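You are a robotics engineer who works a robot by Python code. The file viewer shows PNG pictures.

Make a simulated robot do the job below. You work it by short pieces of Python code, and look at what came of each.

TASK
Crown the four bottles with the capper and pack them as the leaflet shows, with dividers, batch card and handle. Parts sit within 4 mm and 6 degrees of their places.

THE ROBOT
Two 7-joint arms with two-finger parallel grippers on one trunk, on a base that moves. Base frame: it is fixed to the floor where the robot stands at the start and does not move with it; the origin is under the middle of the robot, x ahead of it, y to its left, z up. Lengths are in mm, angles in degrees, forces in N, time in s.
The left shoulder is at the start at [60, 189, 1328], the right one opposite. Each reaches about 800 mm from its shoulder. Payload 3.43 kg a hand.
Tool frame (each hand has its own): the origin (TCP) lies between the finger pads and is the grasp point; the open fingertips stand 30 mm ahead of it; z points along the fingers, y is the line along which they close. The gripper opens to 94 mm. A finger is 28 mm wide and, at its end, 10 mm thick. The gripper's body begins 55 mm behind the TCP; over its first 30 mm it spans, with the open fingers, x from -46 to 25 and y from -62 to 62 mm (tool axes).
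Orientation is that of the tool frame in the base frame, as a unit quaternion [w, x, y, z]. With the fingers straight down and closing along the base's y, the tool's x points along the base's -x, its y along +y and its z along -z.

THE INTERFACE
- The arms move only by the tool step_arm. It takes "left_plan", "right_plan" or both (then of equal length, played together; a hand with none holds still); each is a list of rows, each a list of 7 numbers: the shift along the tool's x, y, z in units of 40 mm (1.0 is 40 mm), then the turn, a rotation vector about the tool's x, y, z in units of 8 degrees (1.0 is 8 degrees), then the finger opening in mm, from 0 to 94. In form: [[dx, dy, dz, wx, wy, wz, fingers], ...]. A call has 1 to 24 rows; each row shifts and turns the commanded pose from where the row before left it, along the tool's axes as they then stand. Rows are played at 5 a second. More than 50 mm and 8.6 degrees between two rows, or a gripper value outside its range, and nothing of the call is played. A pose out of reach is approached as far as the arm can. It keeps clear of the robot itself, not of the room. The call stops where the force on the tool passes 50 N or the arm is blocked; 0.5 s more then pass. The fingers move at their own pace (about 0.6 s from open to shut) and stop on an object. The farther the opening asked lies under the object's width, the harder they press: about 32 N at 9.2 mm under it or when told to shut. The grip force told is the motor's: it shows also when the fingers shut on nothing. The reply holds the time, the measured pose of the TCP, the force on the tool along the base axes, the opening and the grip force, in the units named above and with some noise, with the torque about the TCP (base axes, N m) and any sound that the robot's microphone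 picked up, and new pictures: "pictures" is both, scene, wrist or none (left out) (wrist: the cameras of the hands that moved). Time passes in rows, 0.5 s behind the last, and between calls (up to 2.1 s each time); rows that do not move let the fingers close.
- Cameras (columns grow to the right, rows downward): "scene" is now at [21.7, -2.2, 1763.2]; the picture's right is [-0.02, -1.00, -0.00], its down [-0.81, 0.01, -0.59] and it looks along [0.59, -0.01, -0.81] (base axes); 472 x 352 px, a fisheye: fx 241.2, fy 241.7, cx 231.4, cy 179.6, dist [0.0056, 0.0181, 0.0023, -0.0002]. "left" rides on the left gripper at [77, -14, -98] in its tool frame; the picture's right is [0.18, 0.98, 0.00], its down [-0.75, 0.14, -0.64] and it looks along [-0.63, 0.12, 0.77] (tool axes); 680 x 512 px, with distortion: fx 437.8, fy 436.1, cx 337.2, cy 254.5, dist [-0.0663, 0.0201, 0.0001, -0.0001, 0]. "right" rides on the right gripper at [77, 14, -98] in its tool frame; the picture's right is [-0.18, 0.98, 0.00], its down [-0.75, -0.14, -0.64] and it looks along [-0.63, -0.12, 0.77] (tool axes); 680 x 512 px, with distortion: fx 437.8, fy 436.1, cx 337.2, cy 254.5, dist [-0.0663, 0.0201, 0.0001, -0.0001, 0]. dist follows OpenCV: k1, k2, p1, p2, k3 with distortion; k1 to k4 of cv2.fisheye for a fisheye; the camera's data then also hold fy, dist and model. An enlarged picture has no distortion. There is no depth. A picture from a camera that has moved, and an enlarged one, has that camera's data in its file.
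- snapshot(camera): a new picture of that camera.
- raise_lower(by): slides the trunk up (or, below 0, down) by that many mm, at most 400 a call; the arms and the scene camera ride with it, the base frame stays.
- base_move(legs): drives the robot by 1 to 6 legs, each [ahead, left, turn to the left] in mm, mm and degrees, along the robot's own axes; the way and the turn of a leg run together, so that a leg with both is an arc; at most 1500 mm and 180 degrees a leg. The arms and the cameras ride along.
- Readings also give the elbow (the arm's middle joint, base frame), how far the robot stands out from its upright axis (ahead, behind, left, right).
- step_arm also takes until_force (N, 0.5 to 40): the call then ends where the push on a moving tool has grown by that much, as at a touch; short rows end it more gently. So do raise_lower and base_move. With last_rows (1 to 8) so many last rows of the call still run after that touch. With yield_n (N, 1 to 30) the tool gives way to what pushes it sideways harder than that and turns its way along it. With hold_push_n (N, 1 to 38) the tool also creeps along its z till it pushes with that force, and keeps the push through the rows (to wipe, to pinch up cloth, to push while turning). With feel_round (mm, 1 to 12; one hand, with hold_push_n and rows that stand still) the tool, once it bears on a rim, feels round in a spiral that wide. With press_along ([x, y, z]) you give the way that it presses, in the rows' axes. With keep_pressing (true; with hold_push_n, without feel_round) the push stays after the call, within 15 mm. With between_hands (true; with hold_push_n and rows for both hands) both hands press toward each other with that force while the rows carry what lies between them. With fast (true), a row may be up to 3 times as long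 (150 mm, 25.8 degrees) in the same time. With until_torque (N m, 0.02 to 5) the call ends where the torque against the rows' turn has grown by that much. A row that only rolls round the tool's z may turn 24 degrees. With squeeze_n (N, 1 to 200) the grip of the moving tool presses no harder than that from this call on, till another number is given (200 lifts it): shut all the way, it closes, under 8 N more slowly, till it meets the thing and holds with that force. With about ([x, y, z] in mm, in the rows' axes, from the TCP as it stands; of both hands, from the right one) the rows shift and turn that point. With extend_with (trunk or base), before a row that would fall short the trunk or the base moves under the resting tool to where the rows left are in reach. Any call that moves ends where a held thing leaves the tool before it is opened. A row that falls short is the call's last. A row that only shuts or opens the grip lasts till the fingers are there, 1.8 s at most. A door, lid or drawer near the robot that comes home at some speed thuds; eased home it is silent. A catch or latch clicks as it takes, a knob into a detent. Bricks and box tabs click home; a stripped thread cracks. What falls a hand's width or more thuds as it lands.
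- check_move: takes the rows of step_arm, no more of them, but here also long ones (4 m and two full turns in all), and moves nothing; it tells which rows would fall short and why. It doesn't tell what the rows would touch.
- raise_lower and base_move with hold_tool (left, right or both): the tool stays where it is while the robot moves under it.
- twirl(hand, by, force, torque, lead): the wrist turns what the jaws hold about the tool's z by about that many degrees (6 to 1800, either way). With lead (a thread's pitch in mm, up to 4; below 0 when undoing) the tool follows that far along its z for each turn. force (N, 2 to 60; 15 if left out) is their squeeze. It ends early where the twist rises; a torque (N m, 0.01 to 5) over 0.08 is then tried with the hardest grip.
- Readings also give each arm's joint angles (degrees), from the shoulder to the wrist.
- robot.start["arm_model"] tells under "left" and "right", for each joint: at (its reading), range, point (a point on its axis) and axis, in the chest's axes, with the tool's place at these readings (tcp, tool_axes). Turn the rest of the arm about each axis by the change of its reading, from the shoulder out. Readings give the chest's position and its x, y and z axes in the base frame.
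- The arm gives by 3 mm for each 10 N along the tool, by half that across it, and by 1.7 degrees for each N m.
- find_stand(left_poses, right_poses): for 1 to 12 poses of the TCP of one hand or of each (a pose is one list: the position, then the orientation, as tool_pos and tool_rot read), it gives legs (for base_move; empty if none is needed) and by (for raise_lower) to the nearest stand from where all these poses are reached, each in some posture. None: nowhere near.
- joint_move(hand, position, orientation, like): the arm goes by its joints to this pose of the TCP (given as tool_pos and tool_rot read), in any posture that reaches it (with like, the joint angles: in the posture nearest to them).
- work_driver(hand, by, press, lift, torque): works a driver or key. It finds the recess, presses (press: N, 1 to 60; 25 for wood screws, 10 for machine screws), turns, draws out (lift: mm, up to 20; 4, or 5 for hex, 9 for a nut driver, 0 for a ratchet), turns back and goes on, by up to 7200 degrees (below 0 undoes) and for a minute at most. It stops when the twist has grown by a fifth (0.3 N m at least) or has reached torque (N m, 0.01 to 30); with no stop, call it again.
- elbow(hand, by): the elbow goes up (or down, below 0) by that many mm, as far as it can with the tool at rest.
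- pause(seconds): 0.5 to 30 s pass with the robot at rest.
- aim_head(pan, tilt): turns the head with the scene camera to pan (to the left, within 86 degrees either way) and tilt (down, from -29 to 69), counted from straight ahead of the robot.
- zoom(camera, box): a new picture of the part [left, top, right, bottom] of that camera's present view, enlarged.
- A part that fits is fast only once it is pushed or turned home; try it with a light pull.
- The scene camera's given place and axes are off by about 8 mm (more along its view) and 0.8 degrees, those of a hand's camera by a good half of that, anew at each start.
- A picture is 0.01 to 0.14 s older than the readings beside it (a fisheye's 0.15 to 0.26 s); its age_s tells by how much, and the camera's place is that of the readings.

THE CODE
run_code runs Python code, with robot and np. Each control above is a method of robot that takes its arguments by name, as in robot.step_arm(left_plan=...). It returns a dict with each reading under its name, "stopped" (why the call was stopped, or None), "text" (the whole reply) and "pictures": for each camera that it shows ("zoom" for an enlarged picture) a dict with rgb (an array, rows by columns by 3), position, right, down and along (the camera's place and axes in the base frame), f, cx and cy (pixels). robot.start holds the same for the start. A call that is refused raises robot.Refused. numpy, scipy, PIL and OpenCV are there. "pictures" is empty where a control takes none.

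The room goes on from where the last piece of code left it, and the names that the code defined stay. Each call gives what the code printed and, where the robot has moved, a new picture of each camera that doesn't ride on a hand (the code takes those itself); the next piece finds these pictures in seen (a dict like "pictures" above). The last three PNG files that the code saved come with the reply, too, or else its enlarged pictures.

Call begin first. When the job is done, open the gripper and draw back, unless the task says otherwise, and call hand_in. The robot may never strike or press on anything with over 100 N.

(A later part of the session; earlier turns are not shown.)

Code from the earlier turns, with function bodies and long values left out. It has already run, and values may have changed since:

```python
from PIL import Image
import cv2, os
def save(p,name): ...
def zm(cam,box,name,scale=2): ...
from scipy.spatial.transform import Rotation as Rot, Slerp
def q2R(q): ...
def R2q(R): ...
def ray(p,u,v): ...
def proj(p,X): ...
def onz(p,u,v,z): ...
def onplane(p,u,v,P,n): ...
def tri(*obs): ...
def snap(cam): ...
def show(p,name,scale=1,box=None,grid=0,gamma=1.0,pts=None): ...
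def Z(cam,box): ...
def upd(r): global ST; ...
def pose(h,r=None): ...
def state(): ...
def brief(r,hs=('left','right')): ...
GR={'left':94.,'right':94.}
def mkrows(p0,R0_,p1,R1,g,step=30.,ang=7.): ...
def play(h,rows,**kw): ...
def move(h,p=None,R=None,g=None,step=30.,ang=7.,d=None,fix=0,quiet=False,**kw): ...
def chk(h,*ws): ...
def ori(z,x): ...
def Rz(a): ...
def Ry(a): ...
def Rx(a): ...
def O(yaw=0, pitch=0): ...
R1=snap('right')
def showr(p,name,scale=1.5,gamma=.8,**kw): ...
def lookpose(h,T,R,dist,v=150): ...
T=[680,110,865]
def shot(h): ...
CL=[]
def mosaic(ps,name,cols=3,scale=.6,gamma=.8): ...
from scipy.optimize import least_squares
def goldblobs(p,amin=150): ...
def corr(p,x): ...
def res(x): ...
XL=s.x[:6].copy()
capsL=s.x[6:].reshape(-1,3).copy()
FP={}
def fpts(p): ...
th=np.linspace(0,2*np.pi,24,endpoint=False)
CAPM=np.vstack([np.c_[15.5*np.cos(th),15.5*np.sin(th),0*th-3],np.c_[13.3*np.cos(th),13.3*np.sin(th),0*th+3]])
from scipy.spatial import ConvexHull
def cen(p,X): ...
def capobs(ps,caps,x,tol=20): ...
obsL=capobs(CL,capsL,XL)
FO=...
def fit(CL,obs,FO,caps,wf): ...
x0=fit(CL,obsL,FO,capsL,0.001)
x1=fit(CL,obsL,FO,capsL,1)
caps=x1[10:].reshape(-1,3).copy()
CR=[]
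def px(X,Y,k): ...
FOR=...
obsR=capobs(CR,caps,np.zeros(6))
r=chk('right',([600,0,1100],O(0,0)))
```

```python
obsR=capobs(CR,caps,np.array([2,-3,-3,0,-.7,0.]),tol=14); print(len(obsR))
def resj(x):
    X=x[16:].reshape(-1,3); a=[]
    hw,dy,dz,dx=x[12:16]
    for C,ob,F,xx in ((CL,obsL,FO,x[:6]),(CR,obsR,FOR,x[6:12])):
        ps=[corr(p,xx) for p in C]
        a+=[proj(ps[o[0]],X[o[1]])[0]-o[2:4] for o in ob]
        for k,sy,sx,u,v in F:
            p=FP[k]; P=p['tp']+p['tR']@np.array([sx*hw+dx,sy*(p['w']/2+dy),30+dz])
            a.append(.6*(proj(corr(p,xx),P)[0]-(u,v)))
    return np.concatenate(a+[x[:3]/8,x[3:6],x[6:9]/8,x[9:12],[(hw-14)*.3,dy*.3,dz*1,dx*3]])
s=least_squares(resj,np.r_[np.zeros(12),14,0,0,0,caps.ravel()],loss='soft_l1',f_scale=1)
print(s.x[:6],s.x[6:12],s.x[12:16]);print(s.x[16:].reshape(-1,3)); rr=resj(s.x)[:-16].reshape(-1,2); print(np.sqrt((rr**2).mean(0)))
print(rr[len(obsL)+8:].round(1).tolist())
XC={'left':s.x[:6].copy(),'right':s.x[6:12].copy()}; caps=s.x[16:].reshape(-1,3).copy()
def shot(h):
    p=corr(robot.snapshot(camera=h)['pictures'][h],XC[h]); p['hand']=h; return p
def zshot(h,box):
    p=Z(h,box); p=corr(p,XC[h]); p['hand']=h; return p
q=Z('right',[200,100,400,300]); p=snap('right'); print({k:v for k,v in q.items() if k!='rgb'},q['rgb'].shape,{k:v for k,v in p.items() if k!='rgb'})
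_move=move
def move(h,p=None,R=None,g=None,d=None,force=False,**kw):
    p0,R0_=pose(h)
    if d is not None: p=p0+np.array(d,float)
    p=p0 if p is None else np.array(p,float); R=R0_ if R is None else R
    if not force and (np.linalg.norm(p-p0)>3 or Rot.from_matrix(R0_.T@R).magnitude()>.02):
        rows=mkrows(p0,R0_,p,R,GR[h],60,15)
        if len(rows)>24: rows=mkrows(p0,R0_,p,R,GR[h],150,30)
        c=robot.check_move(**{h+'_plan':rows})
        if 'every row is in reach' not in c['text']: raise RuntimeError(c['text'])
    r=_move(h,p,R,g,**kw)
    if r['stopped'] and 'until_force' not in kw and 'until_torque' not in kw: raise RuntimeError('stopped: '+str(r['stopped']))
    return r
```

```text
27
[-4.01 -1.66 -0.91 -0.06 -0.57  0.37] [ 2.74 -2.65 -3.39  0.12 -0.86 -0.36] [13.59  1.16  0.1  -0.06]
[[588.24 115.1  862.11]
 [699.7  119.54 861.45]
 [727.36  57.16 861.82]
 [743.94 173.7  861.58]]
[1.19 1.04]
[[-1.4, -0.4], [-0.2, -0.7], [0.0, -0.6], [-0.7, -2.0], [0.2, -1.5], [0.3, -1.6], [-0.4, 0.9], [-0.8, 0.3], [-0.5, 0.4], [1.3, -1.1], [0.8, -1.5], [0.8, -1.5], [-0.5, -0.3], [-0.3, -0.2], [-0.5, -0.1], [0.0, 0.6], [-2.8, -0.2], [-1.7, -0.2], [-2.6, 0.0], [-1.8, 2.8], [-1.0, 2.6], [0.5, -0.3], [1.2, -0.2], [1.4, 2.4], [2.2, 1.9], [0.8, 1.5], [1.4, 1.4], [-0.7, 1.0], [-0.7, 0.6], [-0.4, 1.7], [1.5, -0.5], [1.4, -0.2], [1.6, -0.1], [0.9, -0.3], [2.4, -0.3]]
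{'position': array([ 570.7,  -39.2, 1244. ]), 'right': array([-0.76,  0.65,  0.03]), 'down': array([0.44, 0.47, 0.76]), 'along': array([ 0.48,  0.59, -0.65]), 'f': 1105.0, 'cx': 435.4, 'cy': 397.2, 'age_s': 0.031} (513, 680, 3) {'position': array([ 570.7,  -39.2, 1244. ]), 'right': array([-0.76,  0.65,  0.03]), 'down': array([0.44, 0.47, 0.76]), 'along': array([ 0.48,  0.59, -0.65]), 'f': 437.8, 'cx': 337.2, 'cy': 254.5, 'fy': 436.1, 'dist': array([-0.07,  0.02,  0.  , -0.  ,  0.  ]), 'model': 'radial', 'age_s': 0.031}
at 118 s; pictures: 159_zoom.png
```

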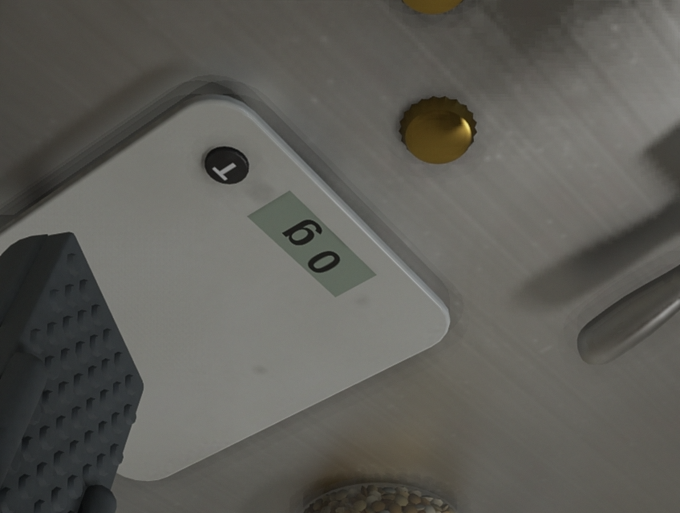

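```python
RK={}
move('right',[560,0,1130],O(30,5),quiet=True)
for k,(y,pt,dd,v,TT) in {'a':(0,0,330,120,[640,-45,920]),'b':(0,-10,300,110,[640,-45,920]),'c':(0,15,330,140,[660,-45,920])}.items():
    R=O(y,pt); P=lookpose('right',TT,R,dd,v); print(P)
    move('right',P,R,quiet=True); robot.pause(seconds=.5); RK[k]=shot('right'); show(RK[k],k+'.png',2,box=(100,0,600,370),grid=50,gamma=.7)
```

```text
[ 591.61  -34.84 1126.29]
[ 640.55  -38.09 1103.66]
Traceback (most recent call last):
  File "code25", line 6, in <module>
    move('right',P,R,quiet=True); robot.pause(seconds=.5); RK[k]=shot('right'); show(RK[k],k+'.png',2,box=(100,0,600,370),grid=50,gamma=.7)
    ~~~~^^^^^^^^^^^^^^^^^^^^^^^^
  File "code24", line 31, in move
    if 'every row is in reach' not in c['text']: raise RuntimeError(c['text'])
                                                 ^^^^^^^^^^^^^^^^^^^^^^^^^^^^^
RuntimeError: right hand would fall short: row 1 (row 1: joint 6 at its end (1 is at the shoulder); short by 21.0 mm and 4.0 degrees; the last pose is in reach with the trunk moved by 50.0 mm; with extend_with the robot looks for a place from which the rows are in reach)
at 121 s; pictures: scene, a.png
```

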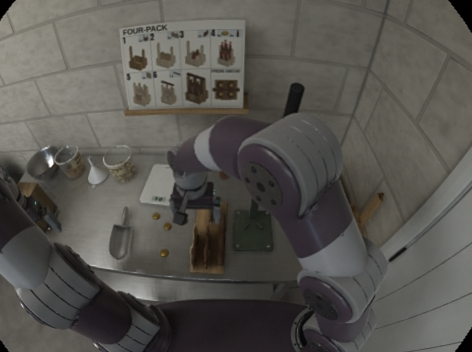

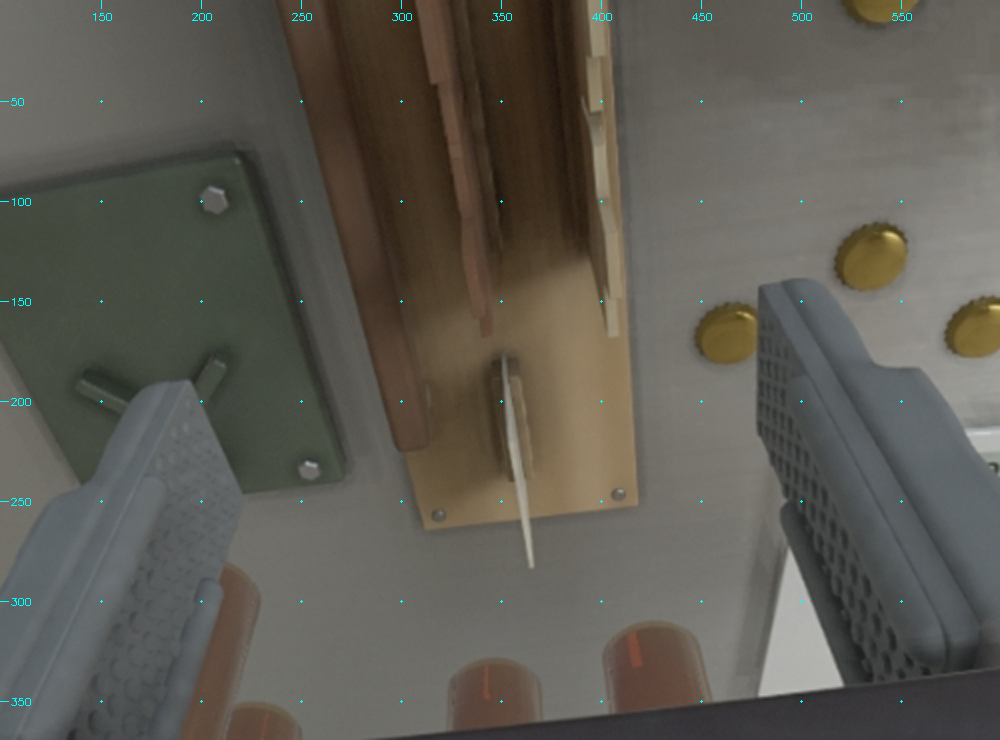

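```python
upd(robot.raise_lower(by=80))
move('right',[540,-35,1130],O(0,0),quiet=True); robot.pause(seconds=.5); RK['b']=shot('right'); show(RK['b'],'a.png',2,box=(100,0,600,370),grid=50,gamma=.7)
move('right',[470,-330,1200],O(0,0),quiet=True)
R=O(-90,20); P=lookpose('left',[660,0,930],R,400,150); print(P)
move('left',[560,330,1150],O(-50,5),quiet=True)
move('left',P,R,quiet=True); robot.pause(seconds=.5); RK['L1']=shot('left'); show(RK['L1'],'b.png',2,box=(100,0,600,370),grid=50,gamma=.7)
```

```text
[ 640.46  180.82 1141.16]
at 133 s; pictures: scene, a.png, b.png
```

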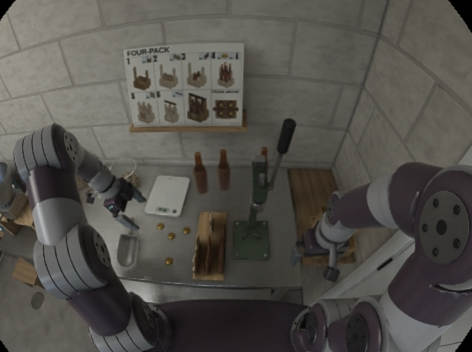

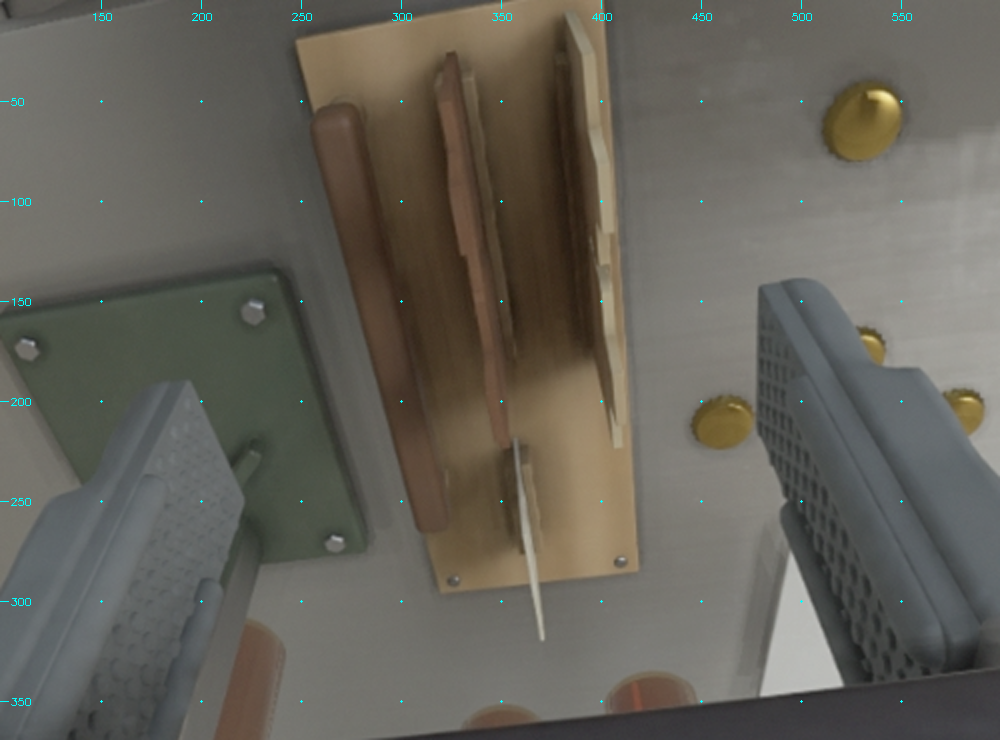

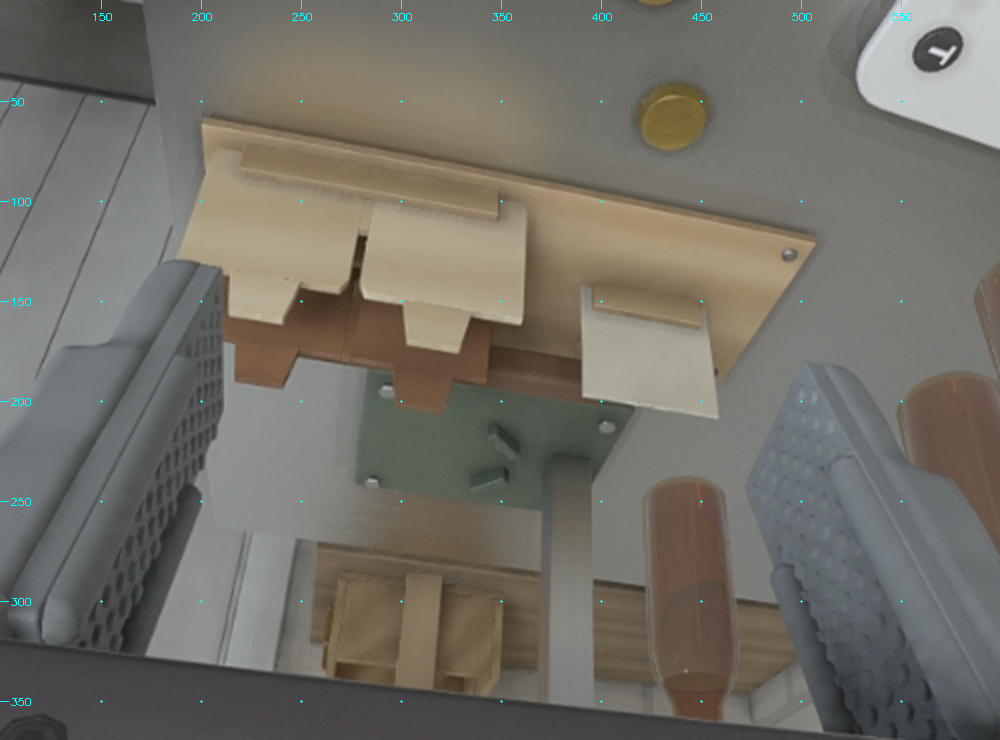

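```python
R=O(-90,35); P=lookpose('left',[630,0,925],R,340,140); print(P)
move('left',P,R,quiet=True); robot.pause(seconds=.5); RK['L2']=shot('left'); show(RK['L2'],'a.png',2,box=(100,0,600,370),grid=50,gamma=.7)
RK['L2z']=zshot('left',[200,40,470,240]); show(RK['L2z'],'b.png',2,grid=50,gamma=.7)
RK['L2c']=zshot('left',[400,80,560,230]); show(RK['L2c'],'c.png',1.5,grid=50,gamma=.7)
```

```text
[ 616.7   173.56 1059.47]
at 135 s; pictures: scene, a.png, b.png, c.png
```

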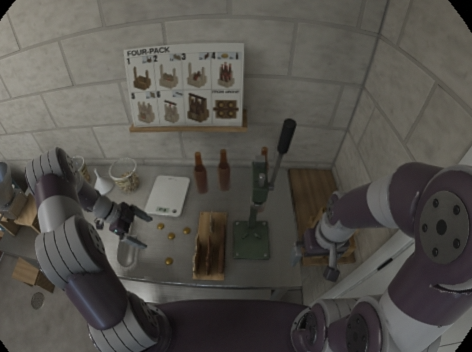

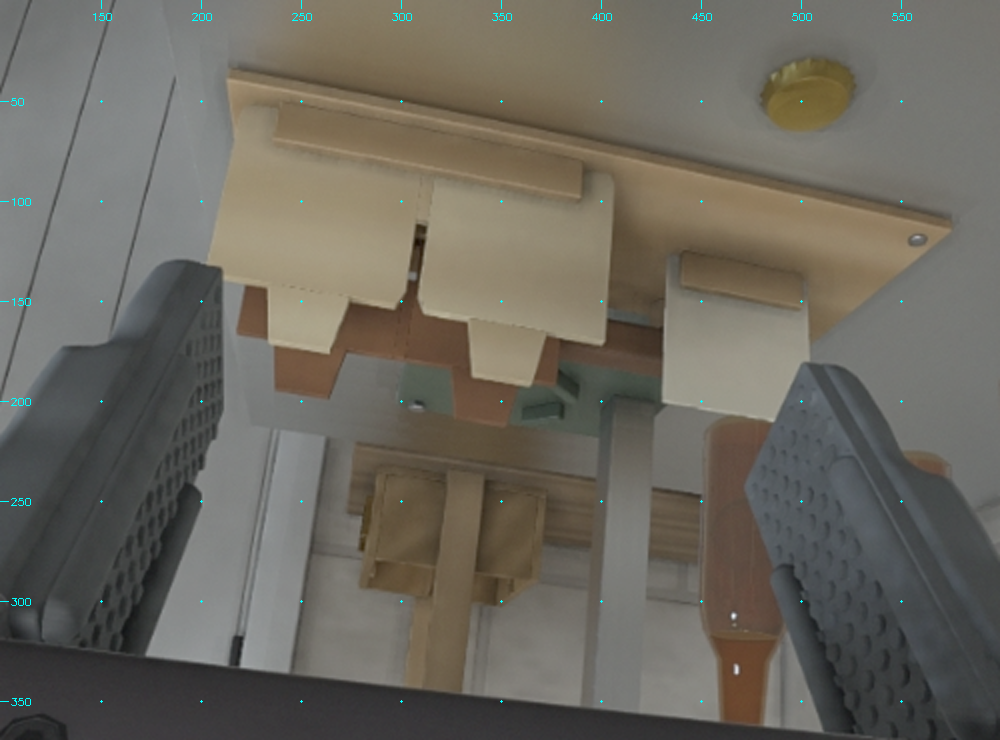

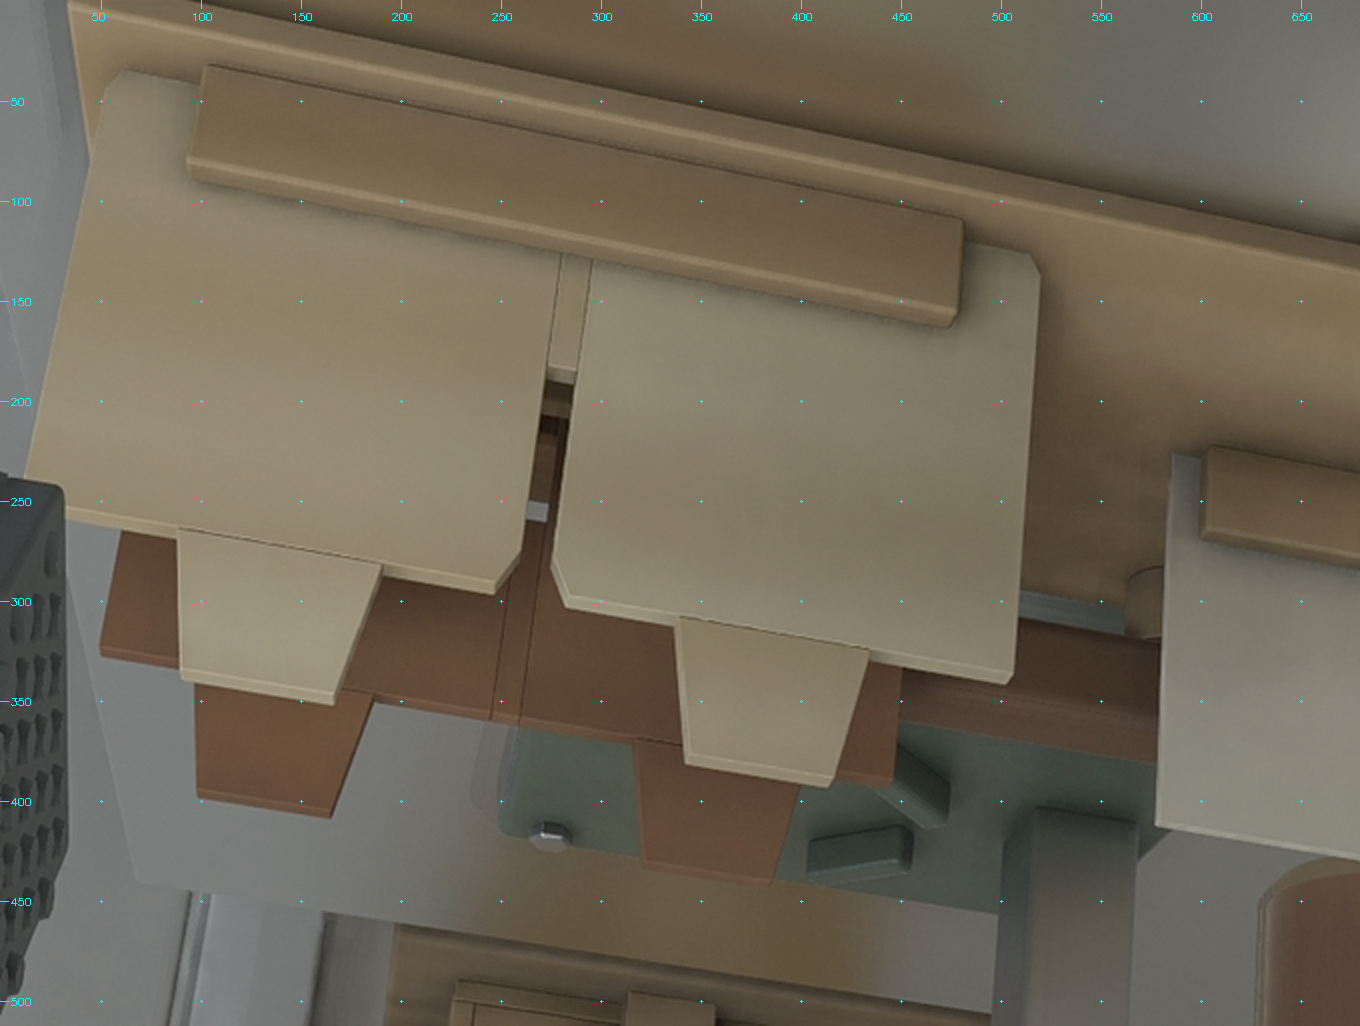

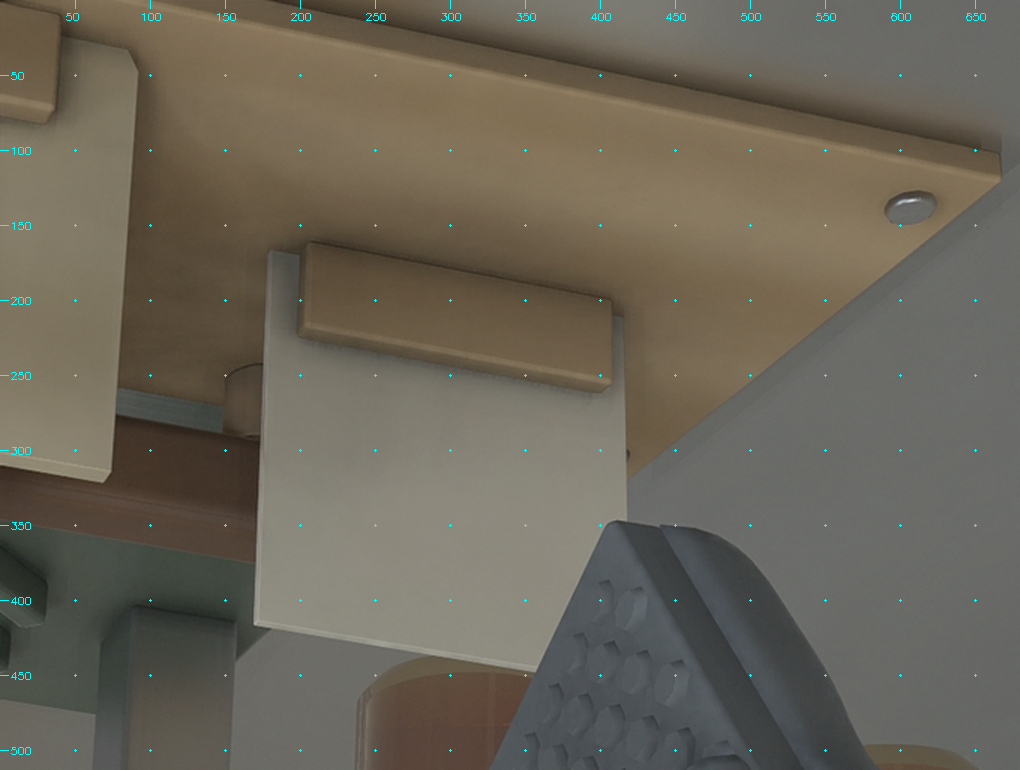

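```python
def rect(p,o,ex,ey,xr,yr,s=4,grid=10,gamma=.7,name=None,lab=20):
    xs=np.arange(xr[0],xr[1],1/s); ys=np.arange(yr[1],yr[0],-1/s)
    X,Y=np.meshgrid(xs,ys); P=np.array(o,float)+X[...,None]*np.array(ex,float)+Y[...,None]*np.array(ey,float)
    Q=P.reshape(-1,3)-p['position']; C=np.stack([Q@p['right'],Q@p['down'],Q@p['along']],1); a=C[:,0]/C[:,2]; b=C[:,1]/C[:,2]
    if p.get('model')=='radial':
        r2=a*a+b*b;k=p['dist']; f=1+k[0]*r2+k[1]*r2*r2; a,b=a*f,b*f
    U=(a*p['f']+p['cx']).reshape(X.shape).astype(np.float32); V=(b*p.get('fy',p['f'])+p['cy']).reshape(X.shape).astype(np.float32)
    im=cv2.remap((255*(p['rgb']/255.)**gamma).astype(np.uint8),U,V,cv2.INTER_CUBIC)
    if grid:
        for x in np.arange(np.ceil(xr[0]/grid)*grid,xr[1],grid):
            u=int(round((x-xr[0])*s))
            if x%lab==0: cv2.putText(im,'%d'%x,(u-12,12),0,.38,(0,255,255),1)
            for y in np.arange(np.ceil(yr[0]/grid)*grid,yr[1],grid):
                v=int(round((yr[1]-y)*s)); cv2.circle(im,(u,v),1 if (x%lab==0 and y%lab==0) else 0,(0,255,255),-1)
        for y in np.arange(np.ceil(yr[0]/lab)*lab,yr[1],lab):
            cv2.putText(im,'%d'%y,(0,int(round((yr[1]-y)*s))+4),0,.38,(0,255,255),1)
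    if name: Image.fromarray(im).save(name)
    return im
def b2(X,Y): return (X/2+100-.25,Y/2-.25)
print('light far shoulder',tri((RK['b'],*b2(618,446)),(RK['a'],*b2(612,336)),(RK['L2z'],504.5,338)))
print('light far tab far corner',tri((RK['b'],*b2(621,432)),(RK['a'],*b2(617,297)),(RK['L2z'],415,390)))
print('light near tab far corner',tri((RK['b'],*b2(607,232)),(RK['L2z'],166.5,349)))
print('light front bottom',tri((RK['b'],*b2(571,13)),(RK['L2z'],55,41)))
print('dark far shoulder',tri((RK['b'],*b2(504,447)),(RK['a'],*b2(487,336)),(RK['L2z'],445,391)))
print('dark near tab far corner',tri((RK['b'],*b2(462,254)),(RK['a'],*b2(436,82)),(RK['L2z'],164.5,406)))
print('card far top',tri((RK['b'],*b2(542,640)),(RK['a'],*b2(532,568)),(RK['L1'],*b2(718,417))))
print('card near bottom',tri((RK['b'],*b2(516,438)),(RK['a'],*b2(504,353)),(RK['L2c'],180,166)))
print('screw',tri((RK['b'],*b2(621,561)),(RK['a'],*b2(619,494)),(RK['L2c'],607,138),(RK['L1'],*b2(790,255))))
```

```text
light far shoulder (array([672.93,  -1.41, 940.09]), [0.9, 1.0, 1.2])
light far tab far corner (array([647.18,  -0.29, 963.33]), [1.6, 1.7, 0.3])
light near tab far corner (array([572.77,   1.83, 963.19]), [0.4, 0.4])
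light front bottom (array([525.36,   3.52, 868.75]), [0.2, 0.2])
dark far shoulder (array([664.85, -46.3 , 940.45]), [0.4, 0.8, 1.1])
dark near tab far corner (array([571.44, -43.99, 962.9 ]), [0.2, 0.5, 0.3])
card far top (array([784.  , -47.54, 938.62]), [0.5, 0.8, 0.7])
card near bottom (array([713.57, -47.6 , 865.6 ]), [0.8, 0.6, 0.3])
screw (array([809.84,  -2.46, 864.64]), [1.3, 1.7, 1.8, 1.1])
at 135 s; pictures: none, as the robot has not moved
```

```python
ex=np.array([1,-0.031,0]);ex/=np.linalg.norm(ex)
a=rect(RK['L2z'],[0,21.3,0],ex,[0,0,1],(510,690),(855,975),5)
b=rect(RK['L2z'],[0,-28.2+1.5,0],[1,-.026,0],[0,0,1],(510,690),(900,975),5)
Image.fromarray(np.vstack([a,b])).save('a.png')
move('left',[560,300,1150],O(-20,10),quiet=True)
CT=[680,-522,920]
R=O(0,0);P=lookpose('right',CT,R,400,130);print(P)
move('right',P,R,quiet=True); robot.pause(seconds=.5); CV={}; CV['a']=shot('right'); show(CV['a'],'b.png',2,box=(100,0,600,370),grid=50,gamma=.7)
```

```text
[ 597.46 -505.3  1187.52]
at 141 s; pictures: scene, a.png, b.png
```

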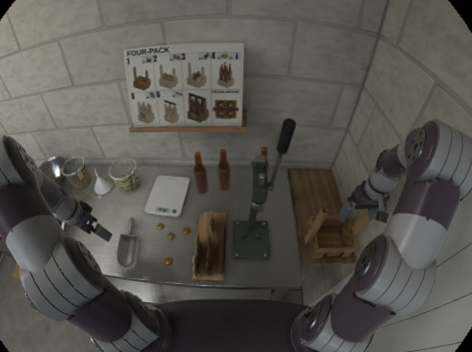

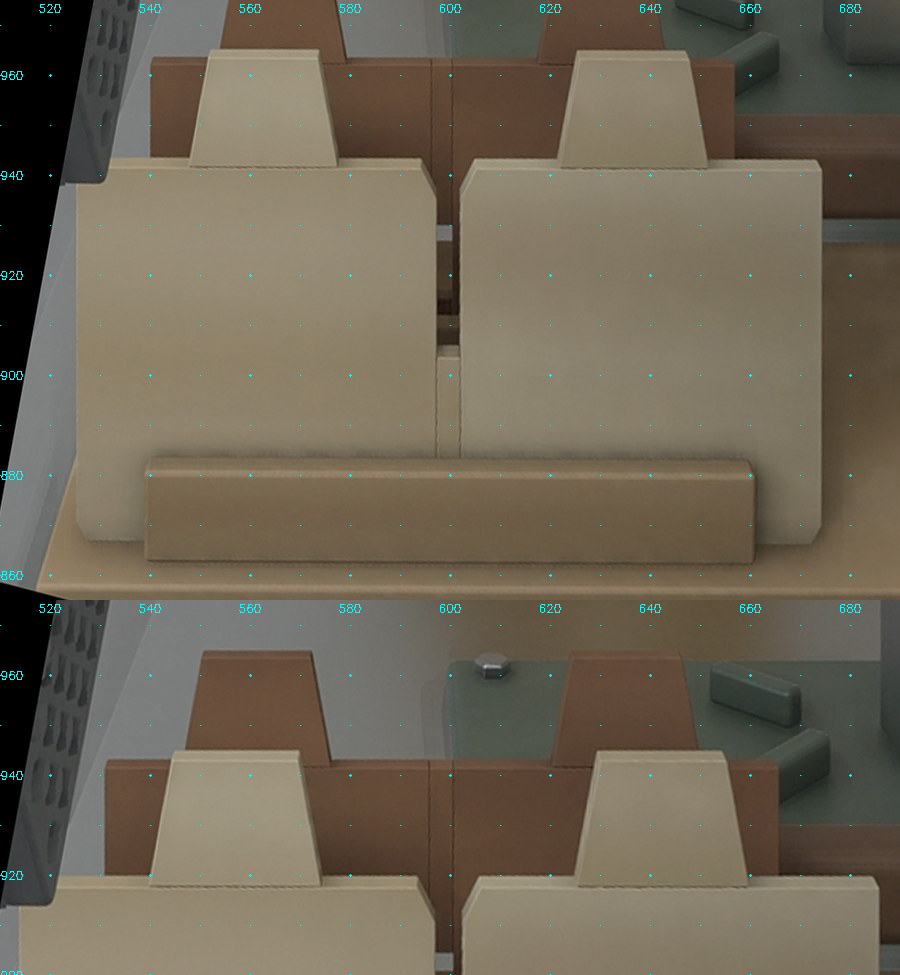

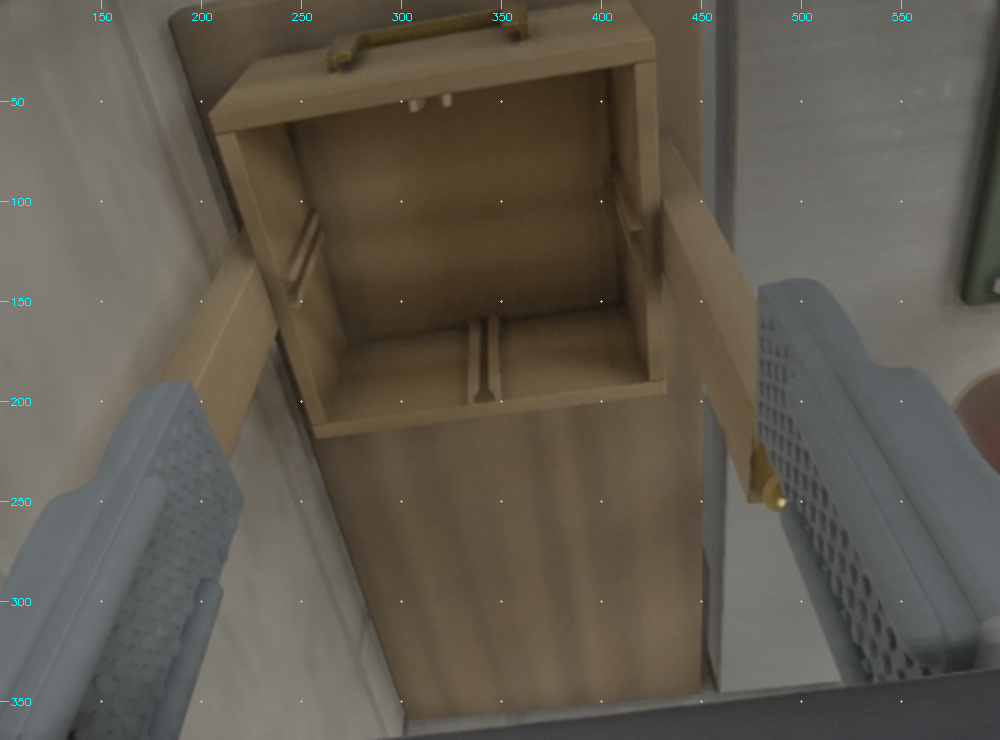

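```python
CV['az']=zshot('right',[190,0,460,230]); show(CV['az'],'a.png',2,grid=50,gamma=.6)
move('right',[655,-510,1190],O(0,-5),quiet=True); robot.pause(seconds=.5); CV['b']=shot('right'); CV['bz']=zshot('right',[190,0,460,200]); show(CV['bz'],'b.png',2,grid=50,gamma=.6)
move('right',[520,-470,1170],O(-10,10),quiet=True); robot.pause(seconds=.5); CV['c']=shot('right'); show(CV['c'],'c.png',2,box=(100,0,600,370),grid=50,gamma=.6)
```

```text
at 144 s; pictures: scene, a.png, b.png, c.png
```

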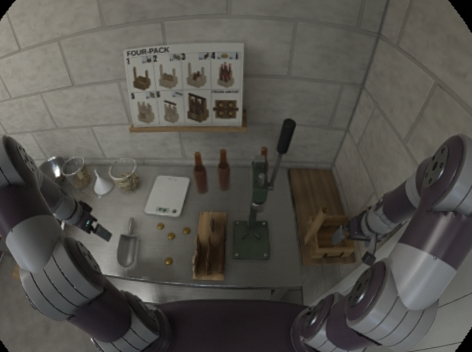

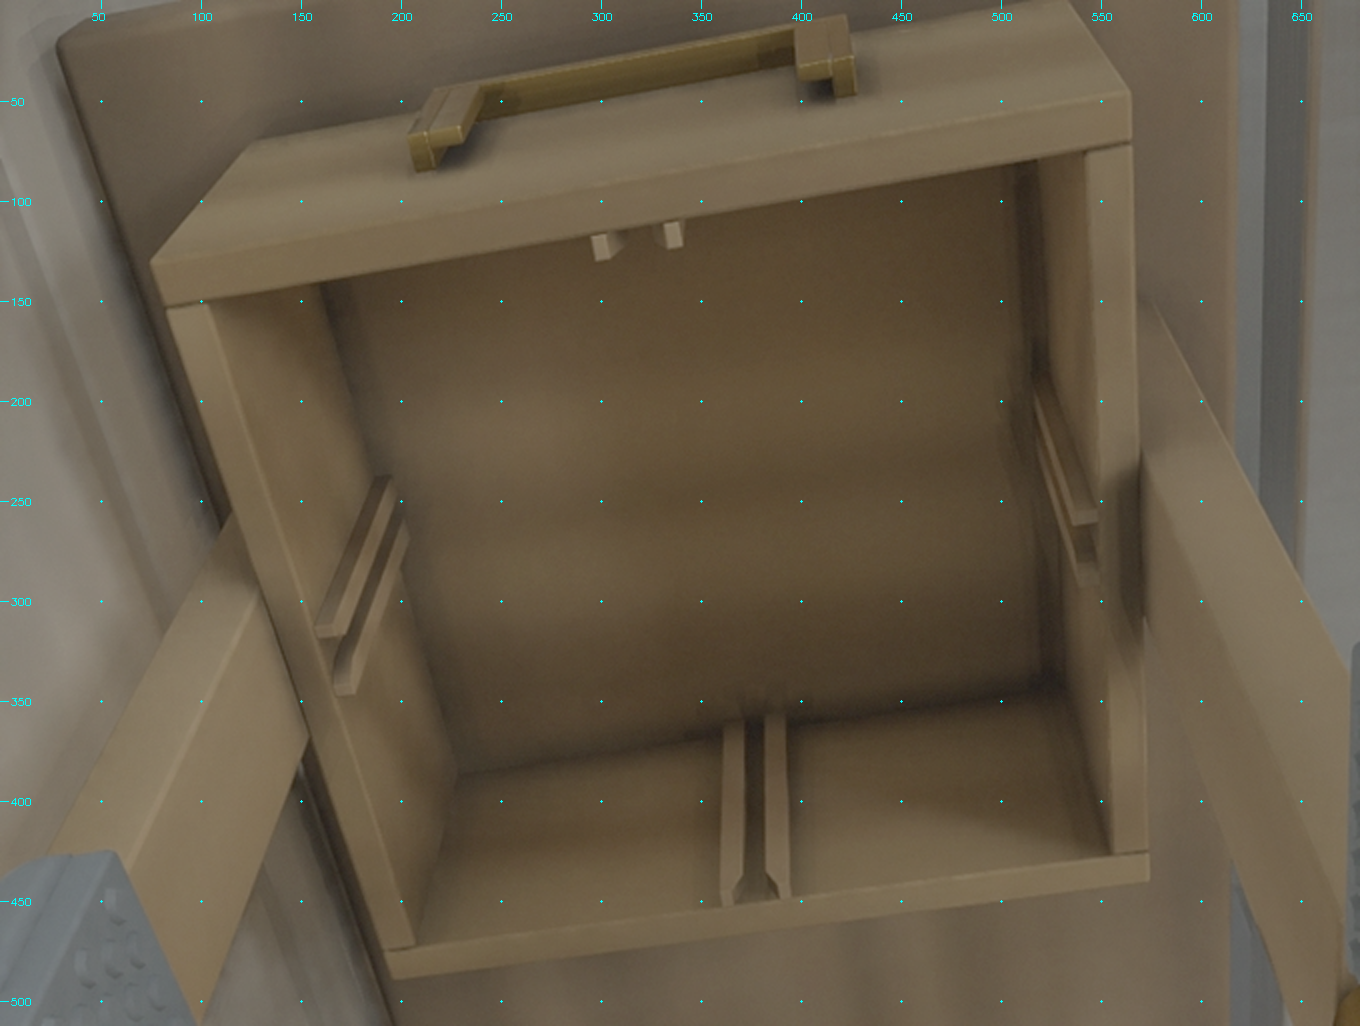

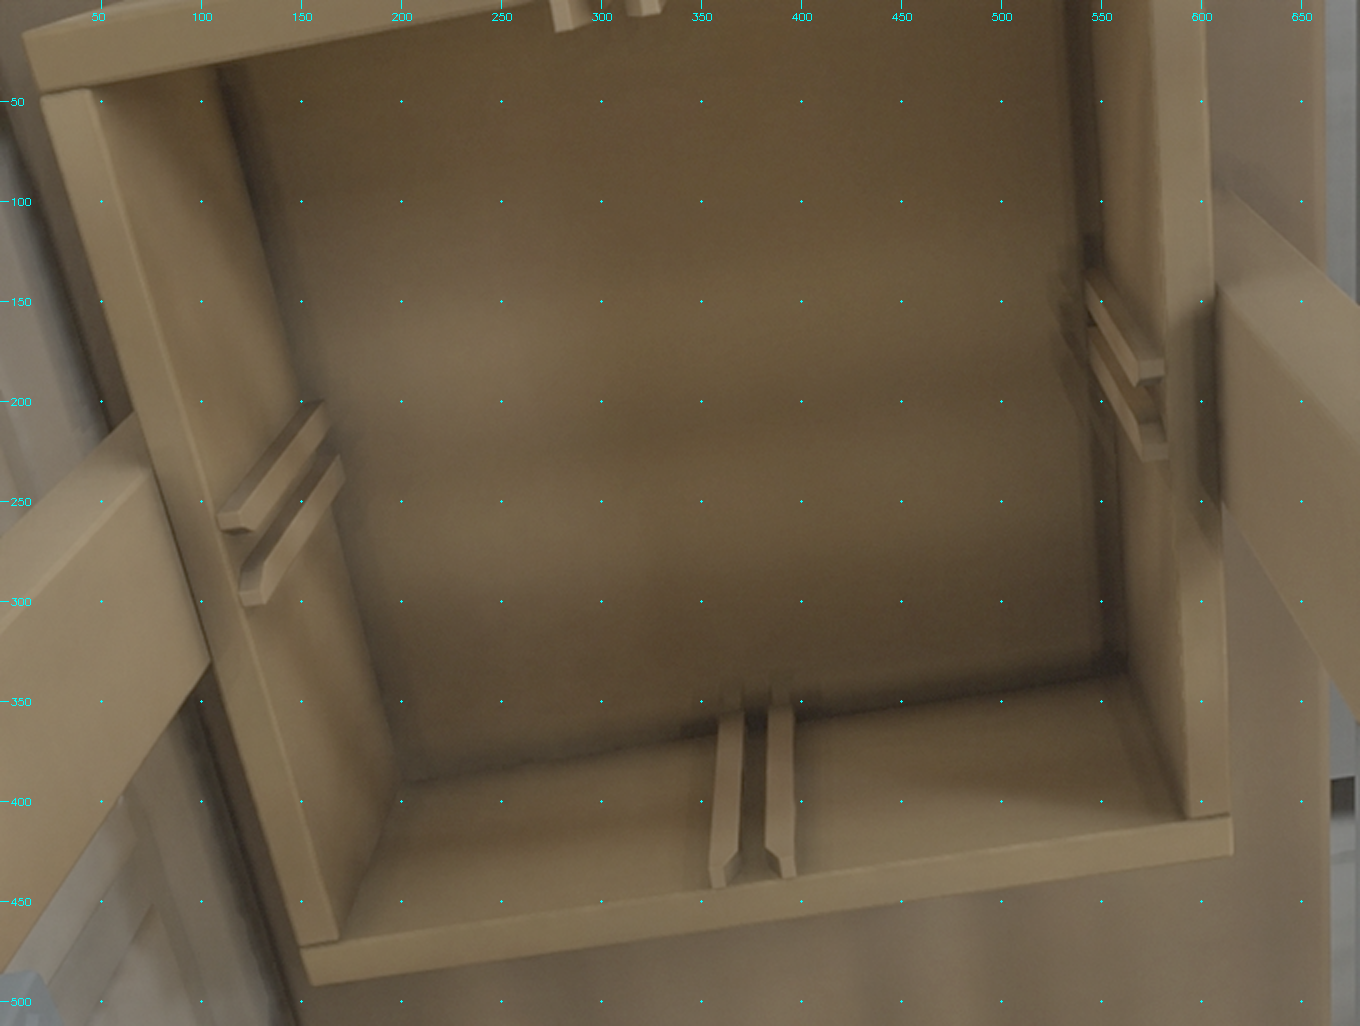

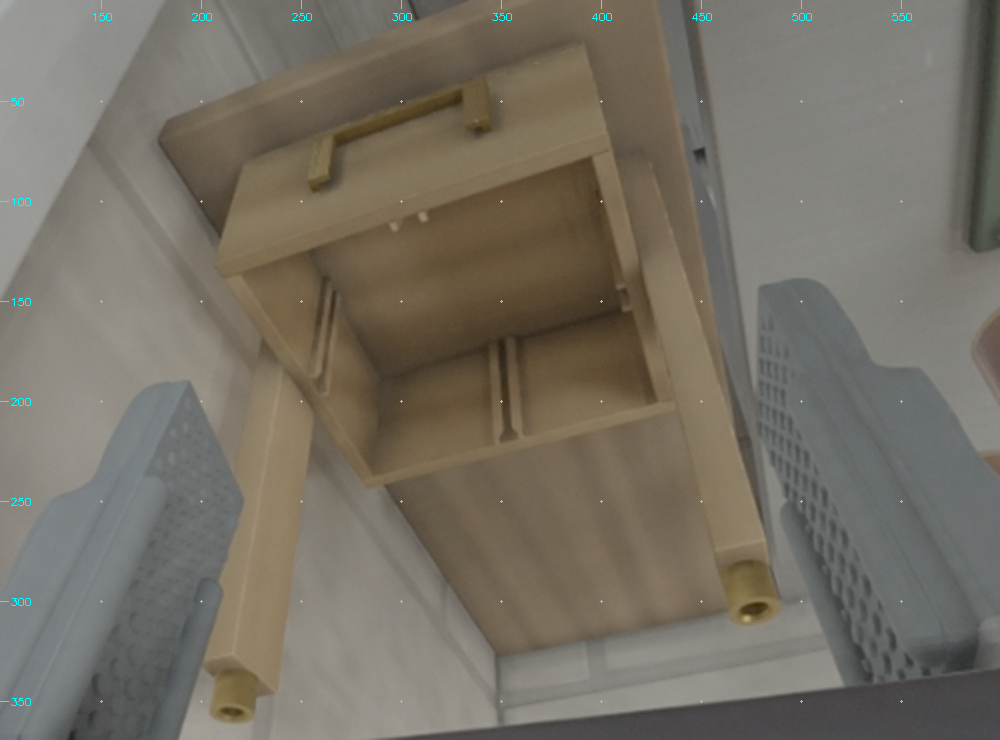

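```python
def h2(X,Y): return (X/2-.25,Y/2-.25)
az,bz,cc=CV['az'],CV['bz'],CV['c']
C_FR=tri((az,*h2(150,262)),(bz,*h2(22,34)),(cc,*b2(216,264)))
C_FL=tri((az,*h2(1131,92)),(cc,*b2(608,133)))
C_BR=tri((az,*h2(394,980)),(bz,*h2(312,987)),(cc,*b2(367,488)))
C_BL=tri((az,*h2(1150,880)),(bz,*h2(1234,853)))
for c in (C_FR,C_FL,C_BR,C_BL): print(c)
print('inner BR',tri((az,*h2(415,945)),(bz,*h2(339,939))),'inner BL',tri((az,*h2(1114,853)),(bz,*h2(1189,817)),(cc,*b2(656,403))))
print('floor BR',tri((az,*h2(457,772)),(bz,*h2(402,783)),(cc,*b2(380,377))))
print('bottom FR',tri((az,*h2(252,140)),(cc,*b2(246,164))),'FL',tri((cc,*b2(584,44)),(CV['a'],*b2(622,0))))
print('groove back',tri((az,*h2(756,902)),(bz,*h2(753,882)),(cc,*b2(509,441))))
print('sock L',tri((cc,*b2(754,607)),(corr(R1,XC['right']),388,357)),onplane(cc,*b2(754,607),[680,0,0],[1,0,0]),onplane(cc,*b2(232,713),[680,0,0],[1,0,0]))
print('shelf',tri((az,*h2(57,43)),(cc,*b2(159,137))))
```

```text
(array([ 589.66, -606.63,  944.41]), [0.8, 0.7, 0.7])
(array([ 592.22, -441.33,  949.41]), [0.5, 0.5])
(array([ 742.29, -611.84,  941.78]), [1.1, 0.7, 0.4])
(array([ 750.42, -443.98,  932.4 ]), [0.3, 0.3])
inner BR (array([ 737.08, -606.13,  935.63]), [0.5, 0.5]) inner BL (array([ 735.82, -452.97,  944.68]), [1.4, 0.9, 0.8])
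floor BR (array([ 735.66, -605.94,  861.44]), [0.9, 0.6, 0.3])
bottom FR (array([ 586.65, -603.76,  869.39]), [0.5, 0.5]) FL (array([ 593.3 , -442.5 ,  865.72]), [1.2, 1.2])
groove back (array([ 735.38, -528.53,  943.25]), [1.2, 0.7, 0.5])
sock L (array([ 679.6 , -436.02, 1095.98]), [6.1, 6.1]) [ 680.   -434.23 1102.59] [ 680.   -627.01 1101.42]
shelf (array([ 565.  , -640.76,  854.7 ]), [0.3, 0.3])
at 144 s; pictures: none, as the robot has not moved
```

```python
CO=[(az,-1,-1,h2(150,262)),(bz,-1,-1,h2(22,34)),(cc,-1,-1,b2(216,264)),(az,-1,1,h2(1131,92)),(cc,-1,1,b2(608,133)),(az,1,-1,h2(394,980)),(bz,1,-1,h2(312,987)),(cc,1,-1,b2(367,488)),(az,1,1,h2(1150,880)),(bz,1,1,h2(1234,853))]
def rb(x):
    return np.concatenate([(proj(p,x[:3]+Rz(x[3])@np.array([sx*x[4]/2,sy*x[5]/2,0]))[0]-uv)*437/p['f'] for p,sx,sy,uv in CO])
s=least_squares(rb,[666,-526,943,-1,152,166]); print(s.x,rb(s.x))
CC=s.x[:3].copy(); CY=s.x[3]
cex,cey=Rz(CY)[:,0],Rz(CY)[:,1]
a=rect(az,CC,-cey,cex,(-100,100),(-100,90),4,gamma=.6); b=rect(bz,CC,-cey,cex,(-100,100),(-100,90),4,gamma=.6)
Image.fromarray(np.hstack([a,b])).save('a.png')
```

```text
[ 667.05 -525.95  944.44   -1.48  150.63  165.56] [-0.06  1.16  0.69 -0.65 -1.07 -0.31 -0.09  1.31 -0.88 -1.4  -0.59  0.56  0.45 -1.59  0.21  0.04  0.03  1.8   0.95 -0.6 ]
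at 144 s; pictures: a.png
```

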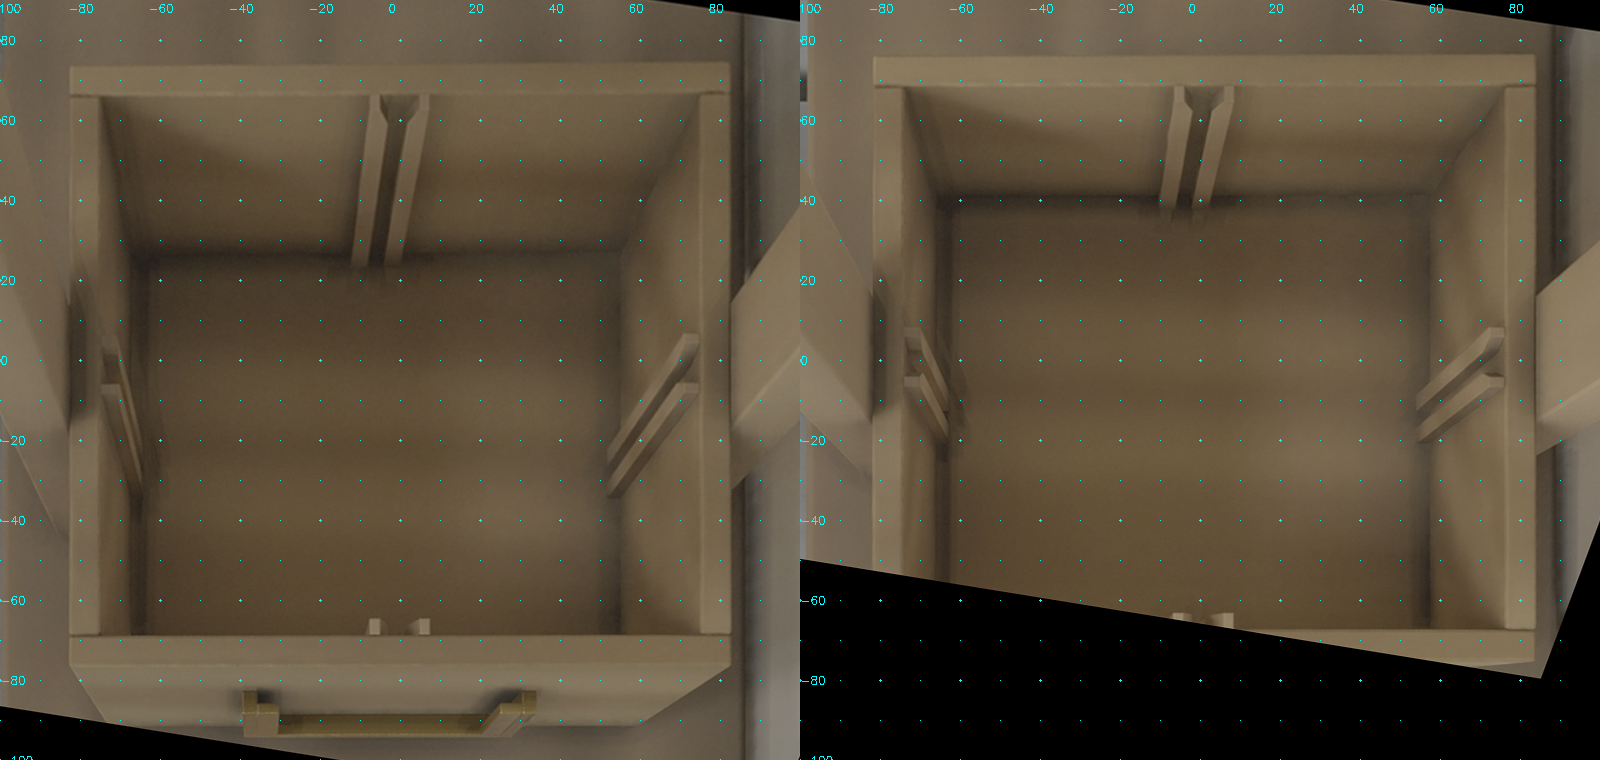

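```python
move('right',[500,-400,1200],O(0,0),quiet=True)
move('right',[520,-200,1130],O(0,0),g=10,quiet=True)
R=O(-90,55); P=lookpose('left',[510,-200,1220],R,480,140); print(P)
move('left',P,R,quiet=True); robot.pause(seconds=.5); state(); HV=shot('left'); tp,tR=pose('right')
show(HV,'a.png',1.5,gamma=.6)
rect(HV,tp,tR[:,0],-tR[:,2],(-100,140),(-50,230),3.5,gamma=.5,name='b.png')
print(HV['position'],tp)
```

```text
[ 485.46  146.42 1311.76]
Traceback (most recent call last):
  File "code33", line 5, in <module>
    move('left',P,R,quiet=True); robot.pause(seconds=.5); state(); HV=shot('left'); tp,tR=pose('right')
    ~~~~^^^^^^^^^^^^^^^^^^^^^^^
  File "code24", line 31, in move
    if 'every row is in reach' not in c['text']: raise RuntimeError(c['text'])
                                                 ^^^^^^^^^^^^^^^^^^^^^^^^^^^^^
RuntimeError: left hand would fall short: row 3, 4, 5, 6 (row 3: joint 6 at its end (1 is at the shoulder); short by 11.0 mm and 3.0 degrees; another posture of the arm reaches the last pose; with extend_with the robot looks for a place from which the rows are in reach)
at 148 s; pictures: scene
```

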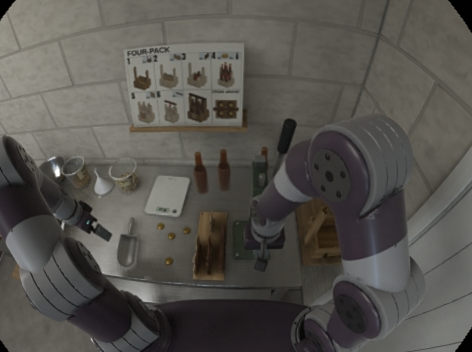

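```python
move('right',[520,-200,1000],O(0,0),g=10,quiet=True)
R=O(-80,38); P=lookpose('left',[510,-200,1090],R,450,190); print(P)
move('left',P,R,quiet=True); robot.pause(seconds=.5); state(); HV=shot('left'); tp,tR=pose('right')
show(HV,'a.png',1.5,gamma=.6)
rect(HV,tp,tR[:,0],-tR[:,2],(-100,140),(-50,230),3.5,gamma=.5,name='b.png')
print(HV['position'],tp)
```

```text
[ 428.79   87.27 1220.85]
Traceback (most recent call last):
  File "code34", line 4, in <module>
    move('left',P,R,quiet=True); robot.pause(seconds=.5); state(); HV=shot('left'); tp,tR=pose('right')
    ~~~~^^^^^^^^^^^^^^^^^^^^^^^
  File "code24", line 31, in move
    if 'every row is in reach' not in c['text']: raise RuntimeError(c['text'])
                                                 ^^^^^^^^^^^^^^^^^^^^^^^^^^^^^
RuntimeError: left hand would fall short: row 5 (row 5: the arm would meet the robot's body; short by 24.0 mm and 6.0 degrees; the last pose is in reach with the trunk moved by -50.0 mm; with extend_with the robot looks for a place from which the rows are in reach)
at 149 s; pictures: scene
```

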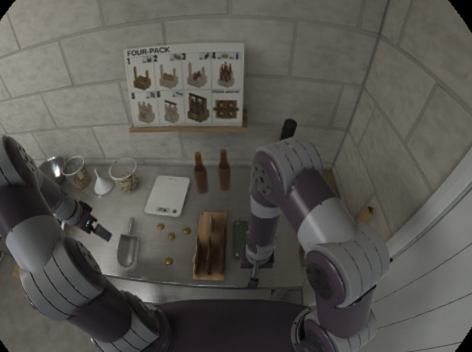

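```python
def ok(h,*ws):
    p0,R0_=pose(h);rows=[]
    for p,R in ws:
        p=np.array(p,float); rows+=mkrows(p0,R0_,p,R,GR[h],100,20); p0,R0_=p,R
    t=robot.check_move(**{h+'_plan':rows})['text']
    return ('every row is in reach' in t),t
move('right',[560,-200,1000],O(0,0),g=10,quiet=True)
for y,pt,dd,v in [(-90,35,450,210),(-90,30,450,230),(-95,25,450,250),(-90,20,450,280)]:
    R=O(y,pt); P=lookpose('left',[545,-200,1090],R,dd,v); o,t=ok('left',(P,R)); print(P,t)
    if o: break
if o:
    move('left',P,R,quiet=True); robot.pause(seconds=.5); state(); HV=shot('left'); tp,tR=pose('right')
    show(HV,'a.png',1.5,gamma=.6)
    rect(HV,tp,tR[:,0],-tR[:,2],(-100,140),(-50,230),3.5,gamma=.5,name='b.png')
    print(HV['position'],tp)
```

```text
[ 511.79   97.17 1217.71] every row is in reach
[ 498.71  216.88 1253.9 ] [ 558.7 -199.   999.1]
at 154 s; pictures: scene, a.png, b.png
```

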